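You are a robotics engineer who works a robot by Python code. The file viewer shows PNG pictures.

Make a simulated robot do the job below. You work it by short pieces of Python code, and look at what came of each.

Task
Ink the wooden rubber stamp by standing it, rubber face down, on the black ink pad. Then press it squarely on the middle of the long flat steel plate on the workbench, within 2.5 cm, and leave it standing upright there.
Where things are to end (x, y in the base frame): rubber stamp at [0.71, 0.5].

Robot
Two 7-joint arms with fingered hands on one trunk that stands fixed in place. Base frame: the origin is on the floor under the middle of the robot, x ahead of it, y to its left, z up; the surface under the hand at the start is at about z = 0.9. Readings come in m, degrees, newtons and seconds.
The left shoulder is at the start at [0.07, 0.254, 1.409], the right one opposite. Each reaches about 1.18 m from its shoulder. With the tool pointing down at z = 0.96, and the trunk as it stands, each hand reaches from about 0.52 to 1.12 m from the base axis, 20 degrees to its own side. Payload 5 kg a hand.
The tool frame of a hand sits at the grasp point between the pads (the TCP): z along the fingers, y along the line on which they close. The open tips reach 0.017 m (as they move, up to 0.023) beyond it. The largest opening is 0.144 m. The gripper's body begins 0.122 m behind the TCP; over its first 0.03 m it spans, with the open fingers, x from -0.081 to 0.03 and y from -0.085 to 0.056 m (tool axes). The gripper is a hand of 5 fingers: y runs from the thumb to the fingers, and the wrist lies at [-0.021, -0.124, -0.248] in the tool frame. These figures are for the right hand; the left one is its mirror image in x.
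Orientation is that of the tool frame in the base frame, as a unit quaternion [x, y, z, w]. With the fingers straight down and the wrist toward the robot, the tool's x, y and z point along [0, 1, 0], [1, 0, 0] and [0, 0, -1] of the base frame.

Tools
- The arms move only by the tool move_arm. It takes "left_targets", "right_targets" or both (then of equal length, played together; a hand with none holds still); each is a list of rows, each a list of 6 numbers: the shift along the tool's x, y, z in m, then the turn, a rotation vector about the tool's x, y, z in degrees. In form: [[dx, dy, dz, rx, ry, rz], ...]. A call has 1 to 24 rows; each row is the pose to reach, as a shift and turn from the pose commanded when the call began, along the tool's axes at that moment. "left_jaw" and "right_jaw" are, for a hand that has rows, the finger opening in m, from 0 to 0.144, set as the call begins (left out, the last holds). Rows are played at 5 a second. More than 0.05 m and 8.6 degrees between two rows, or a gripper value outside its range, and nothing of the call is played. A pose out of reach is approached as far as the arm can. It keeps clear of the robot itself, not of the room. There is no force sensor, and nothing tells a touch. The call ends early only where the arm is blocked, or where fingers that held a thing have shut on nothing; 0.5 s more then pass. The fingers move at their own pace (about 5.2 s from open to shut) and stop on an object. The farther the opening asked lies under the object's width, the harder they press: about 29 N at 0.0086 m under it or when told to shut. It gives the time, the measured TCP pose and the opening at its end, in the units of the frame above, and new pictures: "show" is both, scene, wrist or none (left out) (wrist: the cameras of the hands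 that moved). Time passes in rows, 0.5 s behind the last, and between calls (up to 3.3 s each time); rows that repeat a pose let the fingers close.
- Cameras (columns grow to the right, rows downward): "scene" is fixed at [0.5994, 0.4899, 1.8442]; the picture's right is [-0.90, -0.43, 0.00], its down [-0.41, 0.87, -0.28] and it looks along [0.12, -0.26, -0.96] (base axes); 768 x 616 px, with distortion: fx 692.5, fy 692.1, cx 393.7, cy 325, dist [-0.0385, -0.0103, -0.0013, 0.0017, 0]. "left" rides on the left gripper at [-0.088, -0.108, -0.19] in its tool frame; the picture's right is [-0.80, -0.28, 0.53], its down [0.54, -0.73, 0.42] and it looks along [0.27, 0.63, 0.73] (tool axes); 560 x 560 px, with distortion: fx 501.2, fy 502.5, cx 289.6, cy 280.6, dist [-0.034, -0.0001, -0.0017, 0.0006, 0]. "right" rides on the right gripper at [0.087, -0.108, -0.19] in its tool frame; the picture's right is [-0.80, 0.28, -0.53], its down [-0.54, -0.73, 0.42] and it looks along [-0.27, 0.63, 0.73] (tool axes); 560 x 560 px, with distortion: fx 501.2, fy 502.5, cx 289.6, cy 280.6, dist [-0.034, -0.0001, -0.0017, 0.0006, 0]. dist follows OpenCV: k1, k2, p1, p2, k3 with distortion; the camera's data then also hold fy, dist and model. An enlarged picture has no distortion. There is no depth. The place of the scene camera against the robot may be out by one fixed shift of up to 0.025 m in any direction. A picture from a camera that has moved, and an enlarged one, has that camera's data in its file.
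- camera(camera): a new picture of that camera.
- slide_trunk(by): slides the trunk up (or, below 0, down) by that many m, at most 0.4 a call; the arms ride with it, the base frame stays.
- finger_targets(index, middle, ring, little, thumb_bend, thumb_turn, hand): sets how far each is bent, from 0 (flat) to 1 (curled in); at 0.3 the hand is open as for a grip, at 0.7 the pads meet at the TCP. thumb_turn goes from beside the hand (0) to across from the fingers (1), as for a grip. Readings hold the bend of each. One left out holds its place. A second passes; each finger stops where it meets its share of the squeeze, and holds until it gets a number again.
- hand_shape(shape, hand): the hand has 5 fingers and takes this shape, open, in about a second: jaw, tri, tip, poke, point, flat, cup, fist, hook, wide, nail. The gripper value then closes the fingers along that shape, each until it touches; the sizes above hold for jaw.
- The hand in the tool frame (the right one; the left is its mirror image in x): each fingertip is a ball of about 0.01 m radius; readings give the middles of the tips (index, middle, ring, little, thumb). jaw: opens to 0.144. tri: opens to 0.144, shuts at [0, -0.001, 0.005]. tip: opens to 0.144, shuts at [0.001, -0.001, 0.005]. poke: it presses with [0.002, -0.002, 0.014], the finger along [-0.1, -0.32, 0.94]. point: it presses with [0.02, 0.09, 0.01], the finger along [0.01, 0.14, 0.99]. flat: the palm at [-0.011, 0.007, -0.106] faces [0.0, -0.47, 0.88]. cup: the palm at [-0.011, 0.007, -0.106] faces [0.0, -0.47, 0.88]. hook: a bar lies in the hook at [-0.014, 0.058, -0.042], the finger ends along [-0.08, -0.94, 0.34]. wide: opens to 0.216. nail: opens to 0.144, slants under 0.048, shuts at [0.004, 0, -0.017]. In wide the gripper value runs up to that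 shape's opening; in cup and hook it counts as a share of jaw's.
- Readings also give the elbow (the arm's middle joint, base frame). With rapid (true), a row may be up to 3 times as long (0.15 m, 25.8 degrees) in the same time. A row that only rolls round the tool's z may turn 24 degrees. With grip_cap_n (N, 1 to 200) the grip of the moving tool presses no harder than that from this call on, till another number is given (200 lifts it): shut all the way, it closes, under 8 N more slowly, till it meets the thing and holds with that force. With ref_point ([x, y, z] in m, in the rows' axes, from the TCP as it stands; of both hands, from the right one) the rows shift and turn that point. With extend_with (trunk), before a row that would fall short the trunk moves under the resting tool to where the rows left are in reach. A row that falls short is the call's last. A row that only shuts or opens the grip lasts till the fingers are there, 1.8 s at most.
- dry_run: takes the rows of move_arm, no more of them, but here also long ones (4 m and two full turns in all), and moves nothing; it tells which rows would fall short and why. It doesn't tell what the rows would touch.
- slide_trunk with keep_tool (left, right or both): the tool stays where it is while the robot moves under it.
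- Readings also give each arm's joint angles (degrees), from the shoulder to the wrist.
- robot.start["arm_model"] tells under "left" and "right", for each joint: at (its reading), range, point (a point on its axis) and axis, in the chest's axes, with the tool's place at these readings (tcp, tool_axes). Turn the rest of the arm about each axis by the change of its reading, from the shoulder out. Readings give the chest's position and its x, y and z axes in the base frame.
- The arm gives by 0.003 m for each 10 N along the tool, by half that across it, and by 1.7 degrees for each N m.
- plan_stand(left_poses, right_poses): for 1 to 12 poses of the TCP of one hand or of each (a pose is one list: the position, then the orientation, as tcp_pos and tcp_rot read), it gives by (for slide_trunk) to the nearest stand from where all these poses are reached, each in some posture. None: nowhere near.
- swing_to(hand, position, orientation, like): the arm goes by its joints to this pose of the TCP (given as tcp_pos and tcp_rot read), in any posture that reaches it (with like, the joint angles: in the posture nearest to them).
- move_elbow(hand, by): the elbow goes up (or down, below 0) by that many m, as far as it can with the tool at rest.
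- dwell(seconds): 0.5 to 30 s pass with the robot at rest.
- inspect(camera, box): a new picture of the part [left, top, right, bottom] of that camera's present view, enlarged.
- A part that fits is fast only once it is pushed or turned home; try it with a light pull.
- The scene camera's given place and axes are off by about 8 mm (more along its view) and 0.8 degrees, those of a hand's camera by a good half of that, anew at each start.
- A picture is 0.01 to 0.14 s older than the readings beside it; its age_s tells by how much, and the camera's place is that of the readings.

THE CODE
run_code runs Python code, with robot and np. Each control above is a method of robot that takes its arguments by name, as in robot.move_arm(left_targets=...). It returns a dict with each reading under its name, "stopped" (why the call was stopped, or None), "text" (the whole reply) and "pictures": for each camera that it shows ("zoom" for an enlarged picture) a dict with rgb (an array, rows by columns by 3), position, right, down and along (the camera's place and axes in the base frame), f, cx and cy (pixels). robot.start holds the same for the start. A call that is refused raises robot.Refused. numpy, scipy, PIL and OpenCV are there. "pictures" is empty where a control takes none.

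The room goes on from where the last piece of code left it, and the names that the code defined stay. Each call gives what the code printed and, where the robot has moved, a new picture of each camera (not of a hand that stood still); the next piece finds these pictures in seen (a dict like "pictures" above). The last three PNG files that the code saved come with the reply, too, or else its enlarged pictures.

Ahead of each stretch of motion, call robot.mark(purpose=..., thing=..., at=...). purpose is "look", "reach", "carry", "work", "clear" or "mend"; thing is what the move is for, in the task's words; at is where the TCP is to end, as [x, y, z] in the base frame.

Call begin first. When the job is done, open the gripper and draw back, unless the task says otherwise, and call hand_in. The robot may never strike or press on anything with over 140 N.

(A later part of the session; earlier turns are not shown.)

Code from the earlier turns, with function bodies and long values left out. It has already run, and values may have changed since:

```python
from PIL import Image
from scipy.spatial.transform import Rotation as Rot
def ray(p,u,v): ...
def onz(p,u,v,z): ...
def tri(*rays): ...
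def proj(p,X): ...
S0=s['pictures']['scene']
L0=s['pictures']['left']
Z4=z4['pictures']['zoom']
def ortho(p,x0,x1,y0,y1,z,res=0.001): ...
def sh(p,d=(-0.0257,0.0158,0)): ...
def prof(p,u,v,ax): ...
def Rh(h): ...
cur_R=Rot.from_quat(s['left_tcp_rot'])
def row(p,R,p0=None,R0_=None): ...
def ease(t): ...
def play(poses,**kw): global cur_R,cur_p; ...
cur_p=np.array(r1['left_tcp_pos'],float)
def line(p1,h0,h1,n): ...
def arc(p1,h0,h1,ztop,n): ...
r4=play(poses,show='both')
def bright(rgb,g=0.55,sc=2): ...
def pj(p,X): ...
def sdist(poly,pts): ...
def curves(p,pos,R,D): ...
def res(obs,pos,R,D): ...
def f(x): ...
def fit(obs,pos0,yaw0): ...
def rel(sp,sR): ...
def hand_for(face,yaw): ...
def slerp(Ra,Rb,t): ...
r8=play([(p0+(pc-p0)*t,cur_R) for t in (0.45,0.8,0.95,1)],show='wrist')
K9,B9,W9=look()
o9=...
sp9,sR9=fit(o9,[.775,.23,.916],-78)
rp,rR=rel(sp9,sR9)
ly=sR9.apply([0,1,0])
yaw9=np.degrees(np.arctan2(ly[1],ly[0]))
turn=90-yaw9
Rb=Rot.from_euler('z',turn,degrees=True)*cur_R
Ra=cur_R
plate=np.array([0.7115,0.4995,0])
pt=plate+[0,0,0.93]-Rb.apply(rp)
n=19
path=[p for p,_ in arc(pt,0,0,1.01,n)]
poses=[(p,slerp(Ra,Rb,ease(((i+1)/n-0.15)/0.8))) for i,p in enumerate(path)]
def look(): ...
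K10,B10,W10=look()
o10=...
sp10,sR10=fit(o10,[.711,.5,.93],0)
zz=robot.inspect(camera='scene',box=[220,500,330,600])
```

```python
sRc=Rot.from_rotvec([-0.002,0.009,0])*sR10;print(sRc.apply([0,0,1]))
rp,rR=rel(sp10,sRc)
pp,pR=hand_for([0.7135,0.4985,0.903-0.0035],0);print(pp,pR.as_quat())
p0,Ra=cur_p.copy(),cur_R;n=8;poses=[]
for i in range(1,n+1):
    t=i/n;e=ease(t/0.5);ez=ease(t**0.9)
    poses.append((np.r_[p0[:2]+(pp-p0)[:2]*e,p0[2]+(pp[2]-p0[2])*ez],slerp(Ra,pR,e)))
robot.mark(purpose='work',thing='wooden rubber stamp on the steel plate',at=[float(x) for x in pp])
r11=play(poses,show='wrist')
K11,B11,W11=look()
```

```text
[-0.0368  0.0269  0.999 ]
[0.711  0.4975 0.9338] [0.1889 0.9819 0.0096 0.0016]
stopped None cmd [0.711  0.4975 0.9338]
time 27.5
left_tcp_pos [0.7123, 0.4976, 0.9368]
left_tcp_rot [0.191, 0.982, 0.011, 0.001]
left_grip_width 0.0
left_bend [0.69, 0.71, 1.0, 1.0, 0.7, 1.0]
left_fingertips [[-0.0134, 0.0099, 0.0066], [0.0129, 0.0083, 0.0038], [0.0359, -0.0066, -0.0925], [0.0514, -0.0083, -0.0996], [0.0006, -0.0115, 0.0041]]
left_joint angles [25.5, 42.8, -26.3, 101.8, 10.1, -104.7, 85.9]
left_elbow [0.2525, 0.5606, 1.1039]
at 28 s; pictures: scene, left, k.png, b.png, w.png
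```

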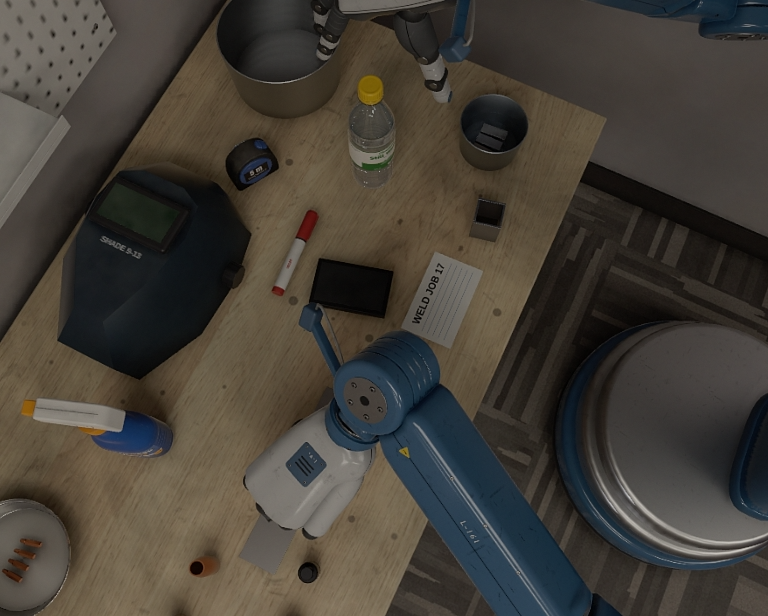

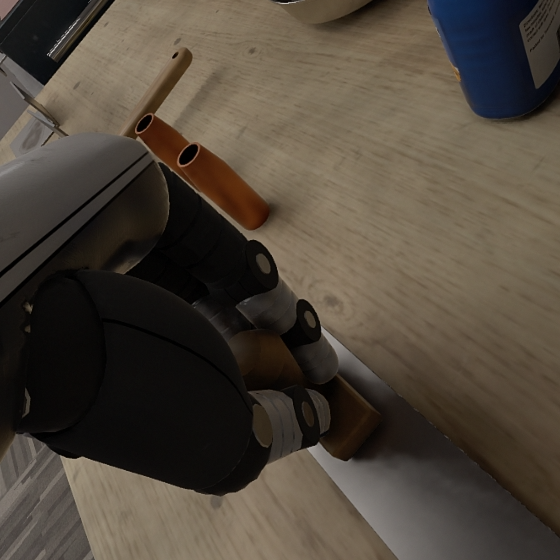

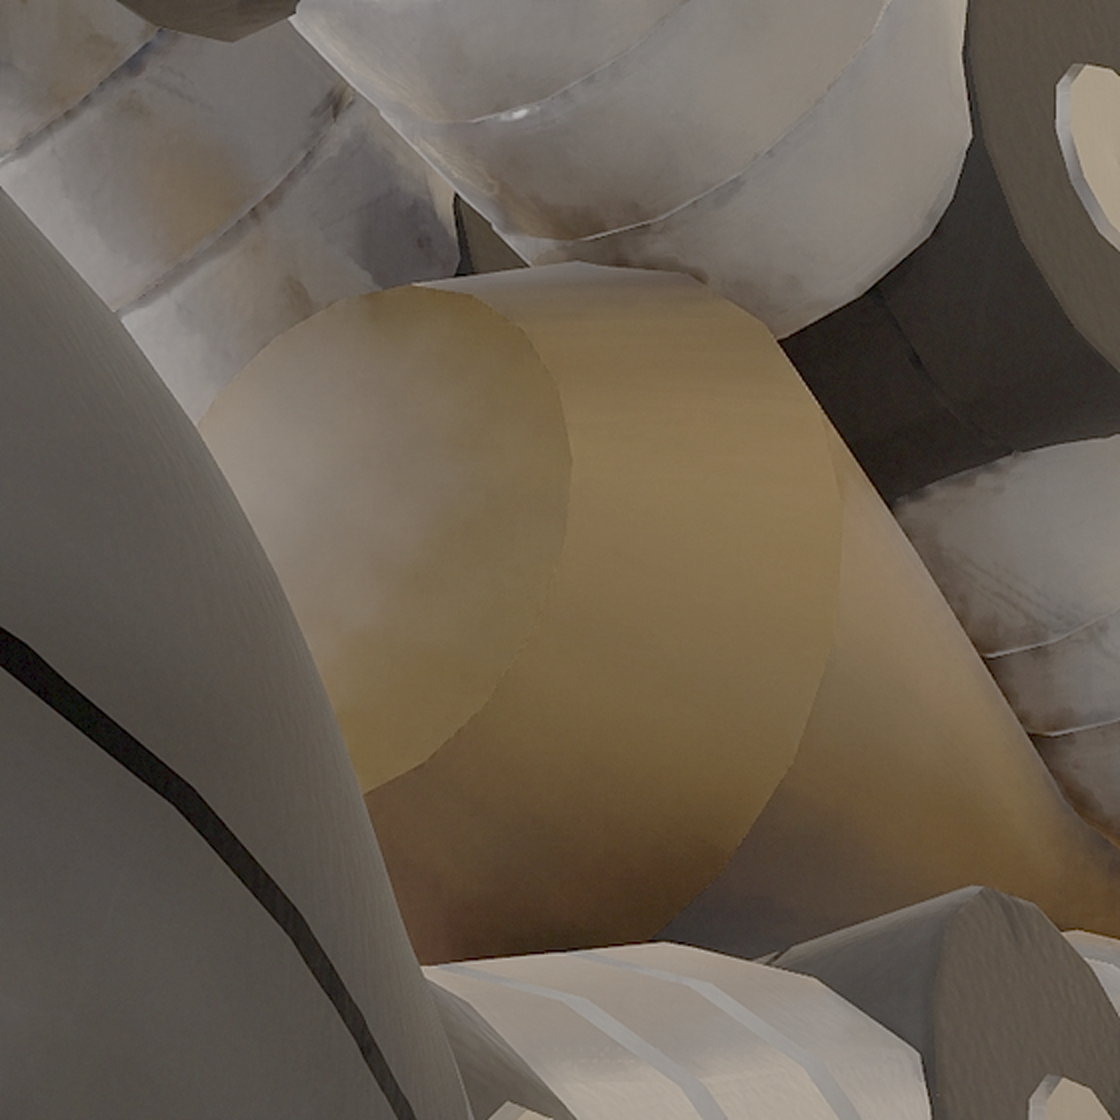

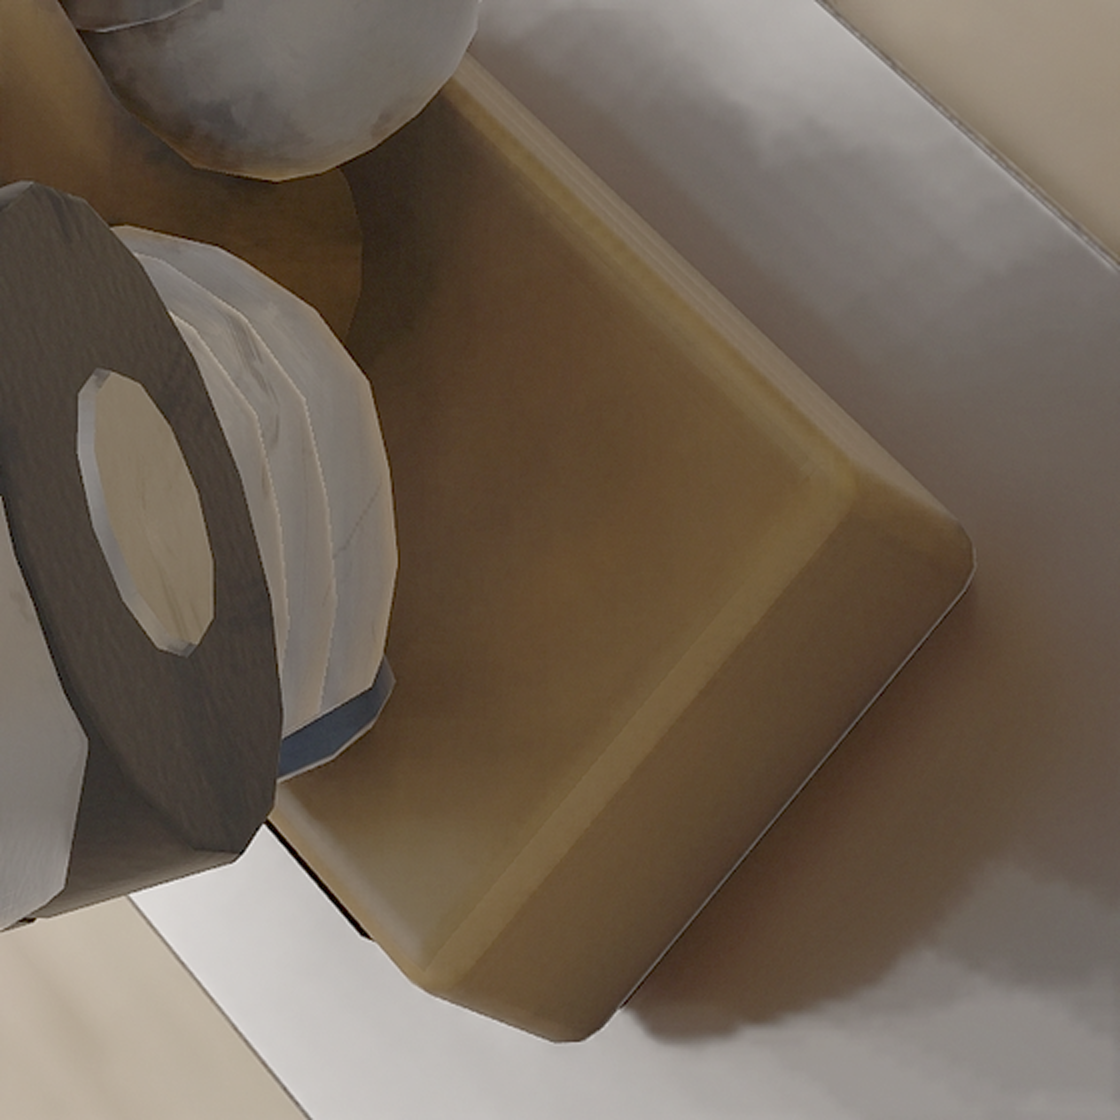

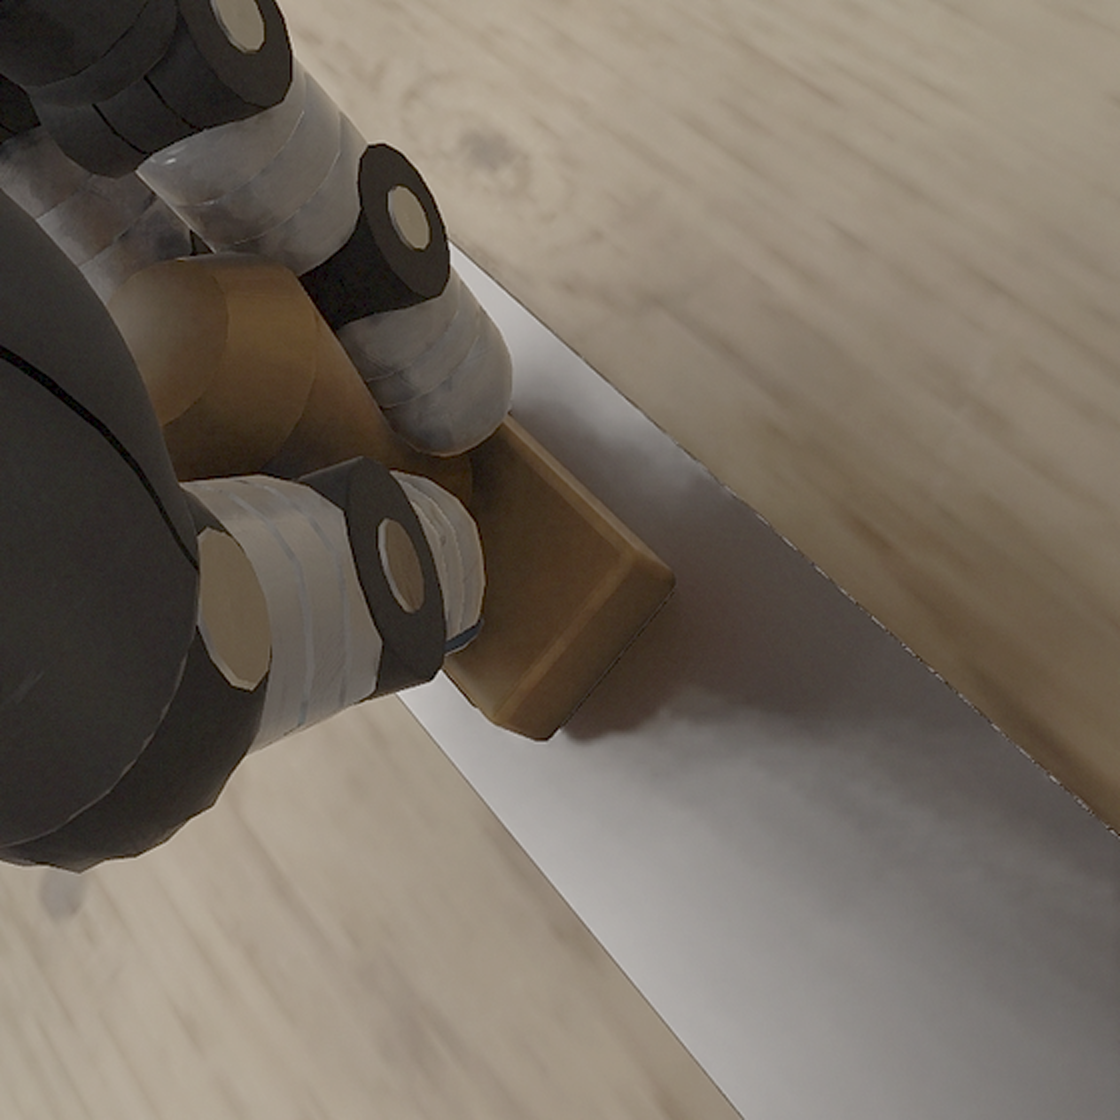

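```python
p0=cur_p.copy()
r12=play([(p0+[0,0,dz],cur_R) for dz in (-0.0012,-0.0018,-0.0012,0.001,0.0025)])
pc=cur_p+cur_R.apply([0,0.004,0]);p0=cur_p.copy()
robot.mark(purpose='clear',thing='wooden rubber stamp',at=[float(x) for x in pc])
r13=play([(p0+(pc-p0)*ease((i-3)/6),cur_R) for i in range(1,10)],left_jaw=0.06,show='wrist')
K13,B13,W13=look()
```

```text
stopped None cmd [0.711  0.4975 0.9363]
time 28.6
left_tcp_pos [0.7115, 0.4961, 0.939]
left_tcp_rot [0.192, 0.981, 0.011, 0.002]
left_grip_width 0.0
left_bend [0.69, 0.7, 1.0, 1.0, 0.7, 1.0]
left_fingertips [[-0.0134, 0.0099, 0.0066], [0.0137, 0.009, 0.0048], [0.0359, -0.0066, -0.0925], [0.0514, -0.0083, -0.0996], [0.0006, -0.0115, 0.0041]]
left_joint angles [25.5, 42.8, -26.3, 102.0, 10.2, -104.9, 85.9]
left_elbow [0.2496, 0.561, 1.0999]
stopped None cmd [0.7125 0.5013 0.9364]
time 32.0
left_tcp_pos [0.7117, 0.5, 0.9373]
left_tcp_rot [0.192, 0.981, 0.01, 0.002]
left_grip_width 0.0598
left_bend [0.53, 0.53, 0.95, 0.96, 0.54, 1.0]
left_fingertips [[-0.0124, 0.0399, 0.0055], [0.0115, 0.041, 0.0046], [0.035, -0.0104, -0.079], [0.0512, -0.0119, -0.0881], [0.0001, -0.0408, 0.0039]]
left_joint angles [25.4, 42.9, -26.1, 101.6, 10.2, -104.6, 85.8]
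left_elbow [0.2497, 0.5616, 1.1045]
at 32 s; pictures: scene, left, k.png, b.png, w.png
```

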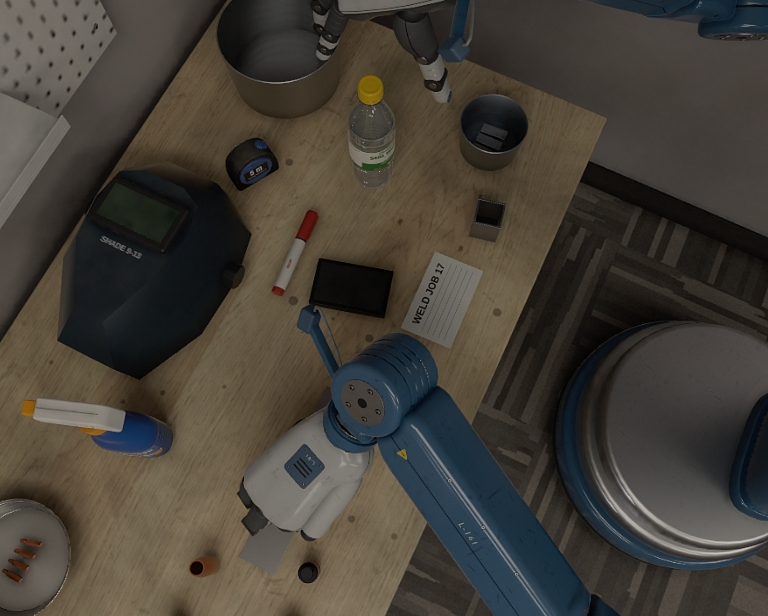

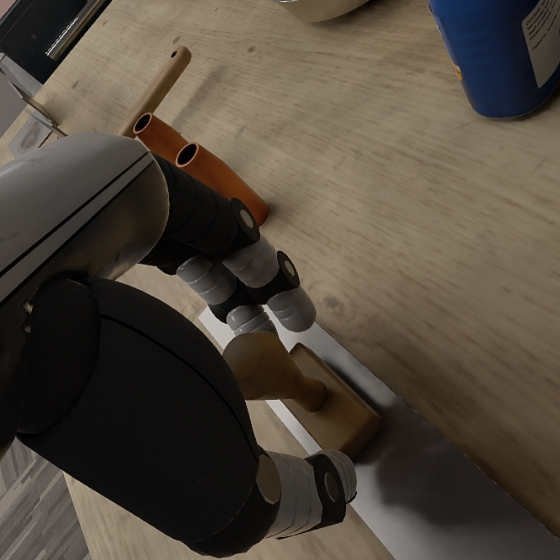

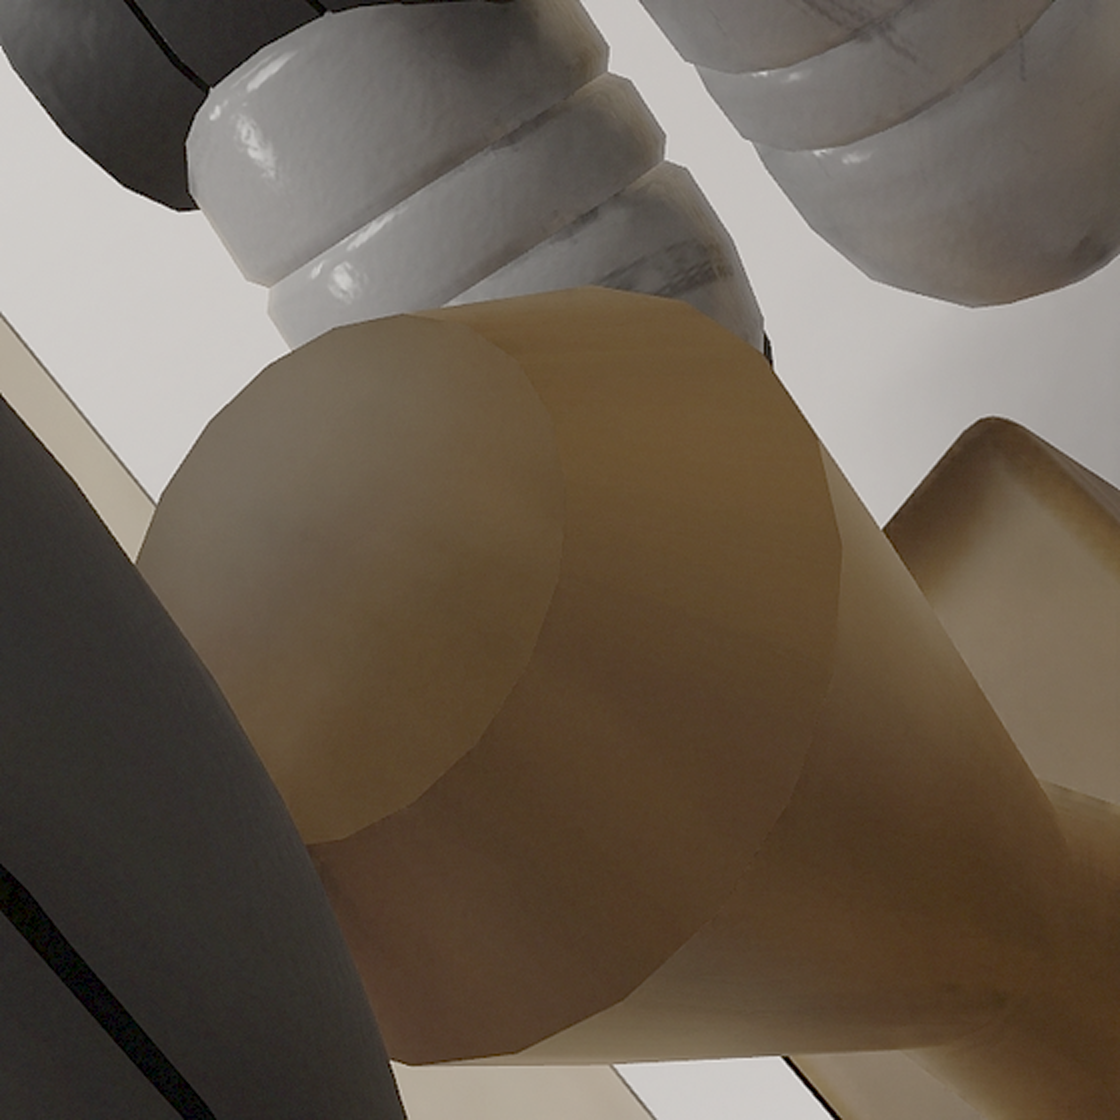

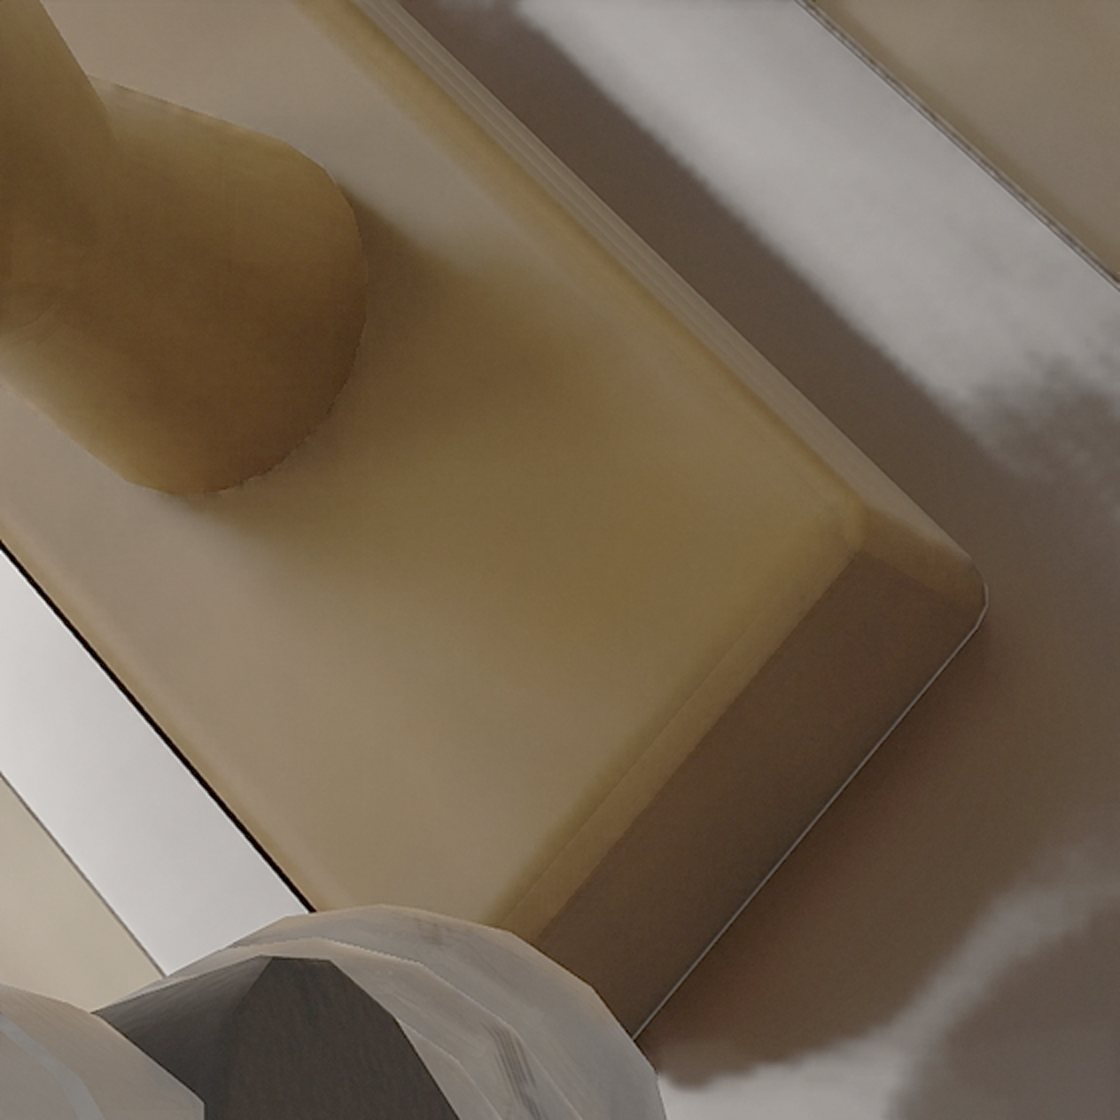

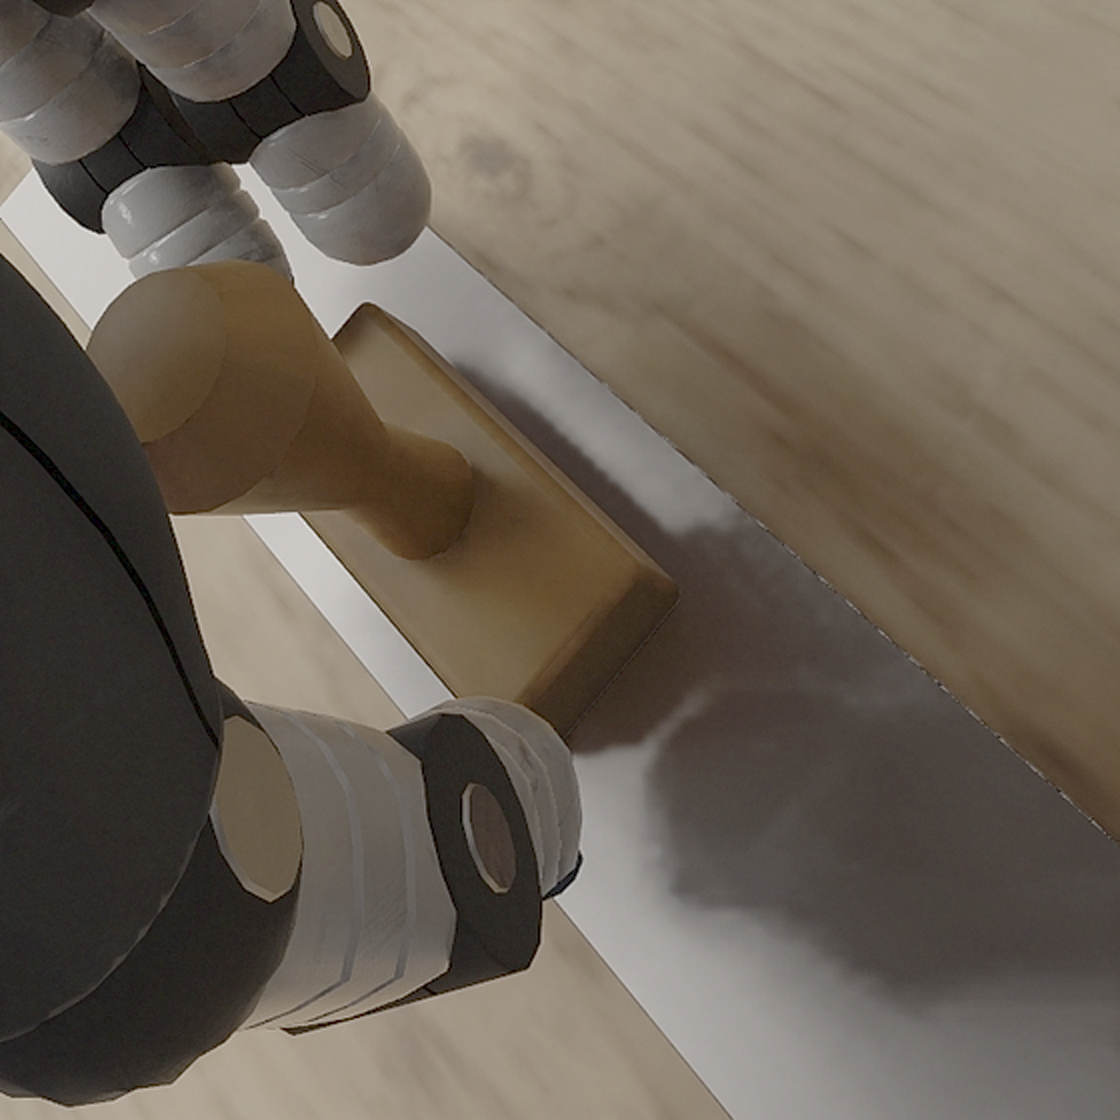

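```python
p0,Ra=cur_p.copy(),cur_R;pe=np.array([0.55,0.52,1.08]);n=14;poses=[]
for i in range(1,n+1):
    t=i/n;e=ease((t-0.3)/0.7)
    poses.append((np.r_[p0[:2]+(pe-p0)[:2]*e,p0[2]+(pe[2]-p0[2])*ease(t/0.72)],slerp(Ra,Rh(25),ease((t-0.15)/0.85))))
d=robot.dry_run(left_targets=[row(p,R) for p,R in poses]);print(d['text'])
if 'every row is in reach' in d['text']:
    robot.mark(purpose='clear',thing='wooden rubber stamp',at=[float(x) for x in pe])
    r14=play(poses,left_jaw=0.12,show='both')
    ZS=robot.inspect(camera='scene',box=[190,370,410,600])['pictures']['zoom']
    Image.fromarray(ZS['rgb']).save('end.png')
    Image.fromarray(np.clip(3*np.abs(r14['pictures']['scene']['rgb'].astype(int)-S0['rgb']),0,255).astype(np.uint8)).save('diff.png')
```

```text
every row is in reach
left fingertips at the last pose, as now bent (base frame): [[0.592, 0.525, 1.075], [0.582, 0.547, 1.076], [0.526, 0.547, 1.16], [0.518, 0.56, 1.169], [0.513, 0.502, 1.077]]
stopped None cmd [0.55 0.52 1.08]
time 35.3
left_tcp_pos [0.5504, 0.5191, 1.0826]
left_tcp_rot [0.535, 0.845, 0.002, -0.001]
left_grip_width 0.1213
left_bend [0.37, 0.37, 0.95, 0.96, 0.36, 0.98]
left_fingertips [[-0.0121, 0.0707, 0.0059], [0.0121, 0.0702, 0.0056], [0.035, -0.0104, -0.079], [0.0512, -0.0119, -0.0881], [0.0006, -0.0718, 0.006]]
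left_joint angles [-15.3, 65.9, 17.3, 132.8, 41.4, -85.1, 55.4]
left_elbow [0.0531, 0.6844, 1.2228]
at 35 s; pictures: scene, left, end.png, diff.png
```

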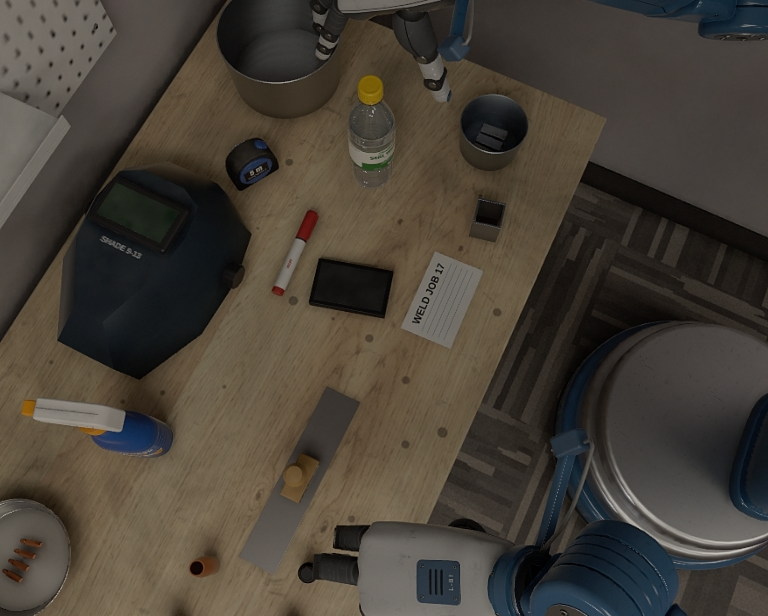

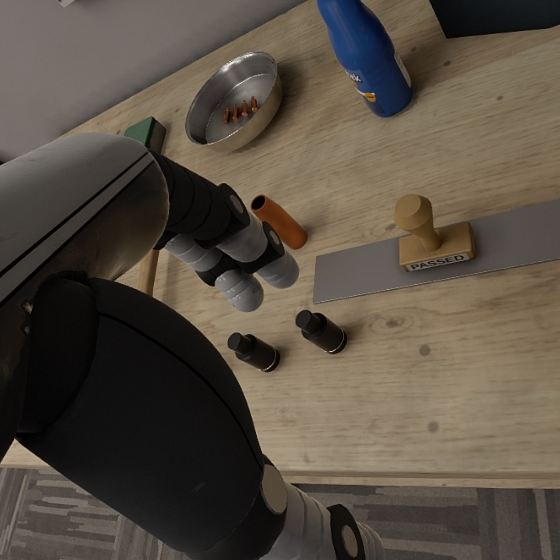

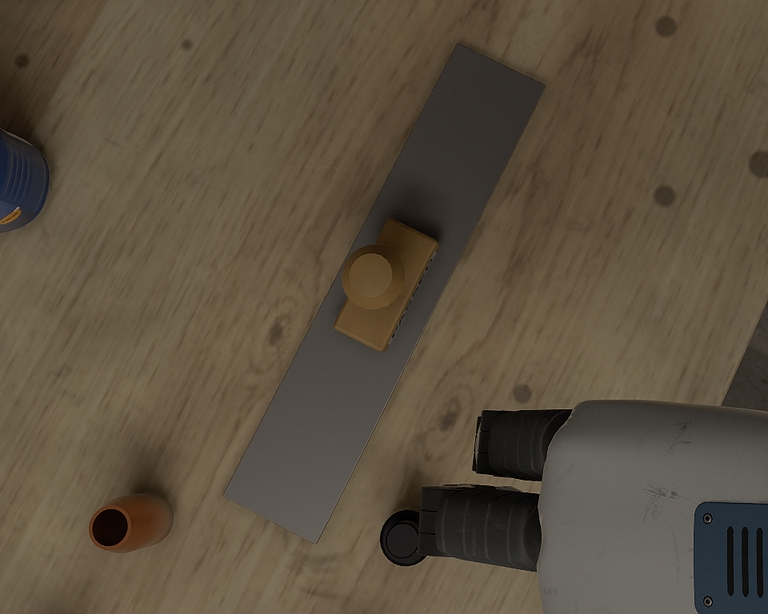

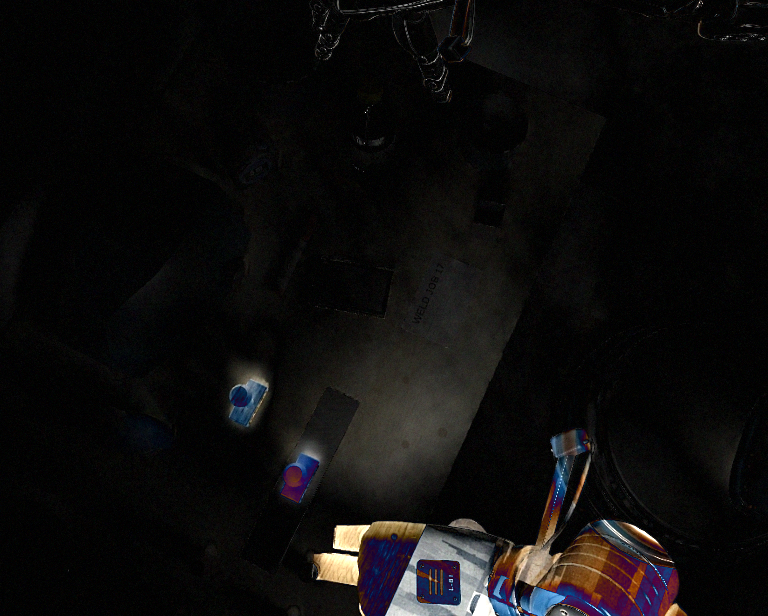

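```python
pc_=np.mean([onz(sh(ZS),*A,0.903) for A in [(459,42),(546,85),(318,543),(223,495)]],0)
sc_=np.mean([onz(sh(ZS),*A,0.920) for A in [(389,218),(437,242),(383,351),(334,327)]],0)
print(pc_,sc_,np.linalg.norm((pc_-sc_)[:2]))
print(tri(ray(sh(ZS),371,274),ray(r14['pictures']['left'],409,205)))
```

```text
[0.7128 0.4999 0.903 ] [0.7122 0.5013 0.92  ] 0.0015214453382238814
(array([0.7121, 0.4995, 0.9806]), [0.0012, 0.0012])
at 35 s; pictures: none, as the robot has not moved
```

Request:
hand_in()

```text
Handed in.
```

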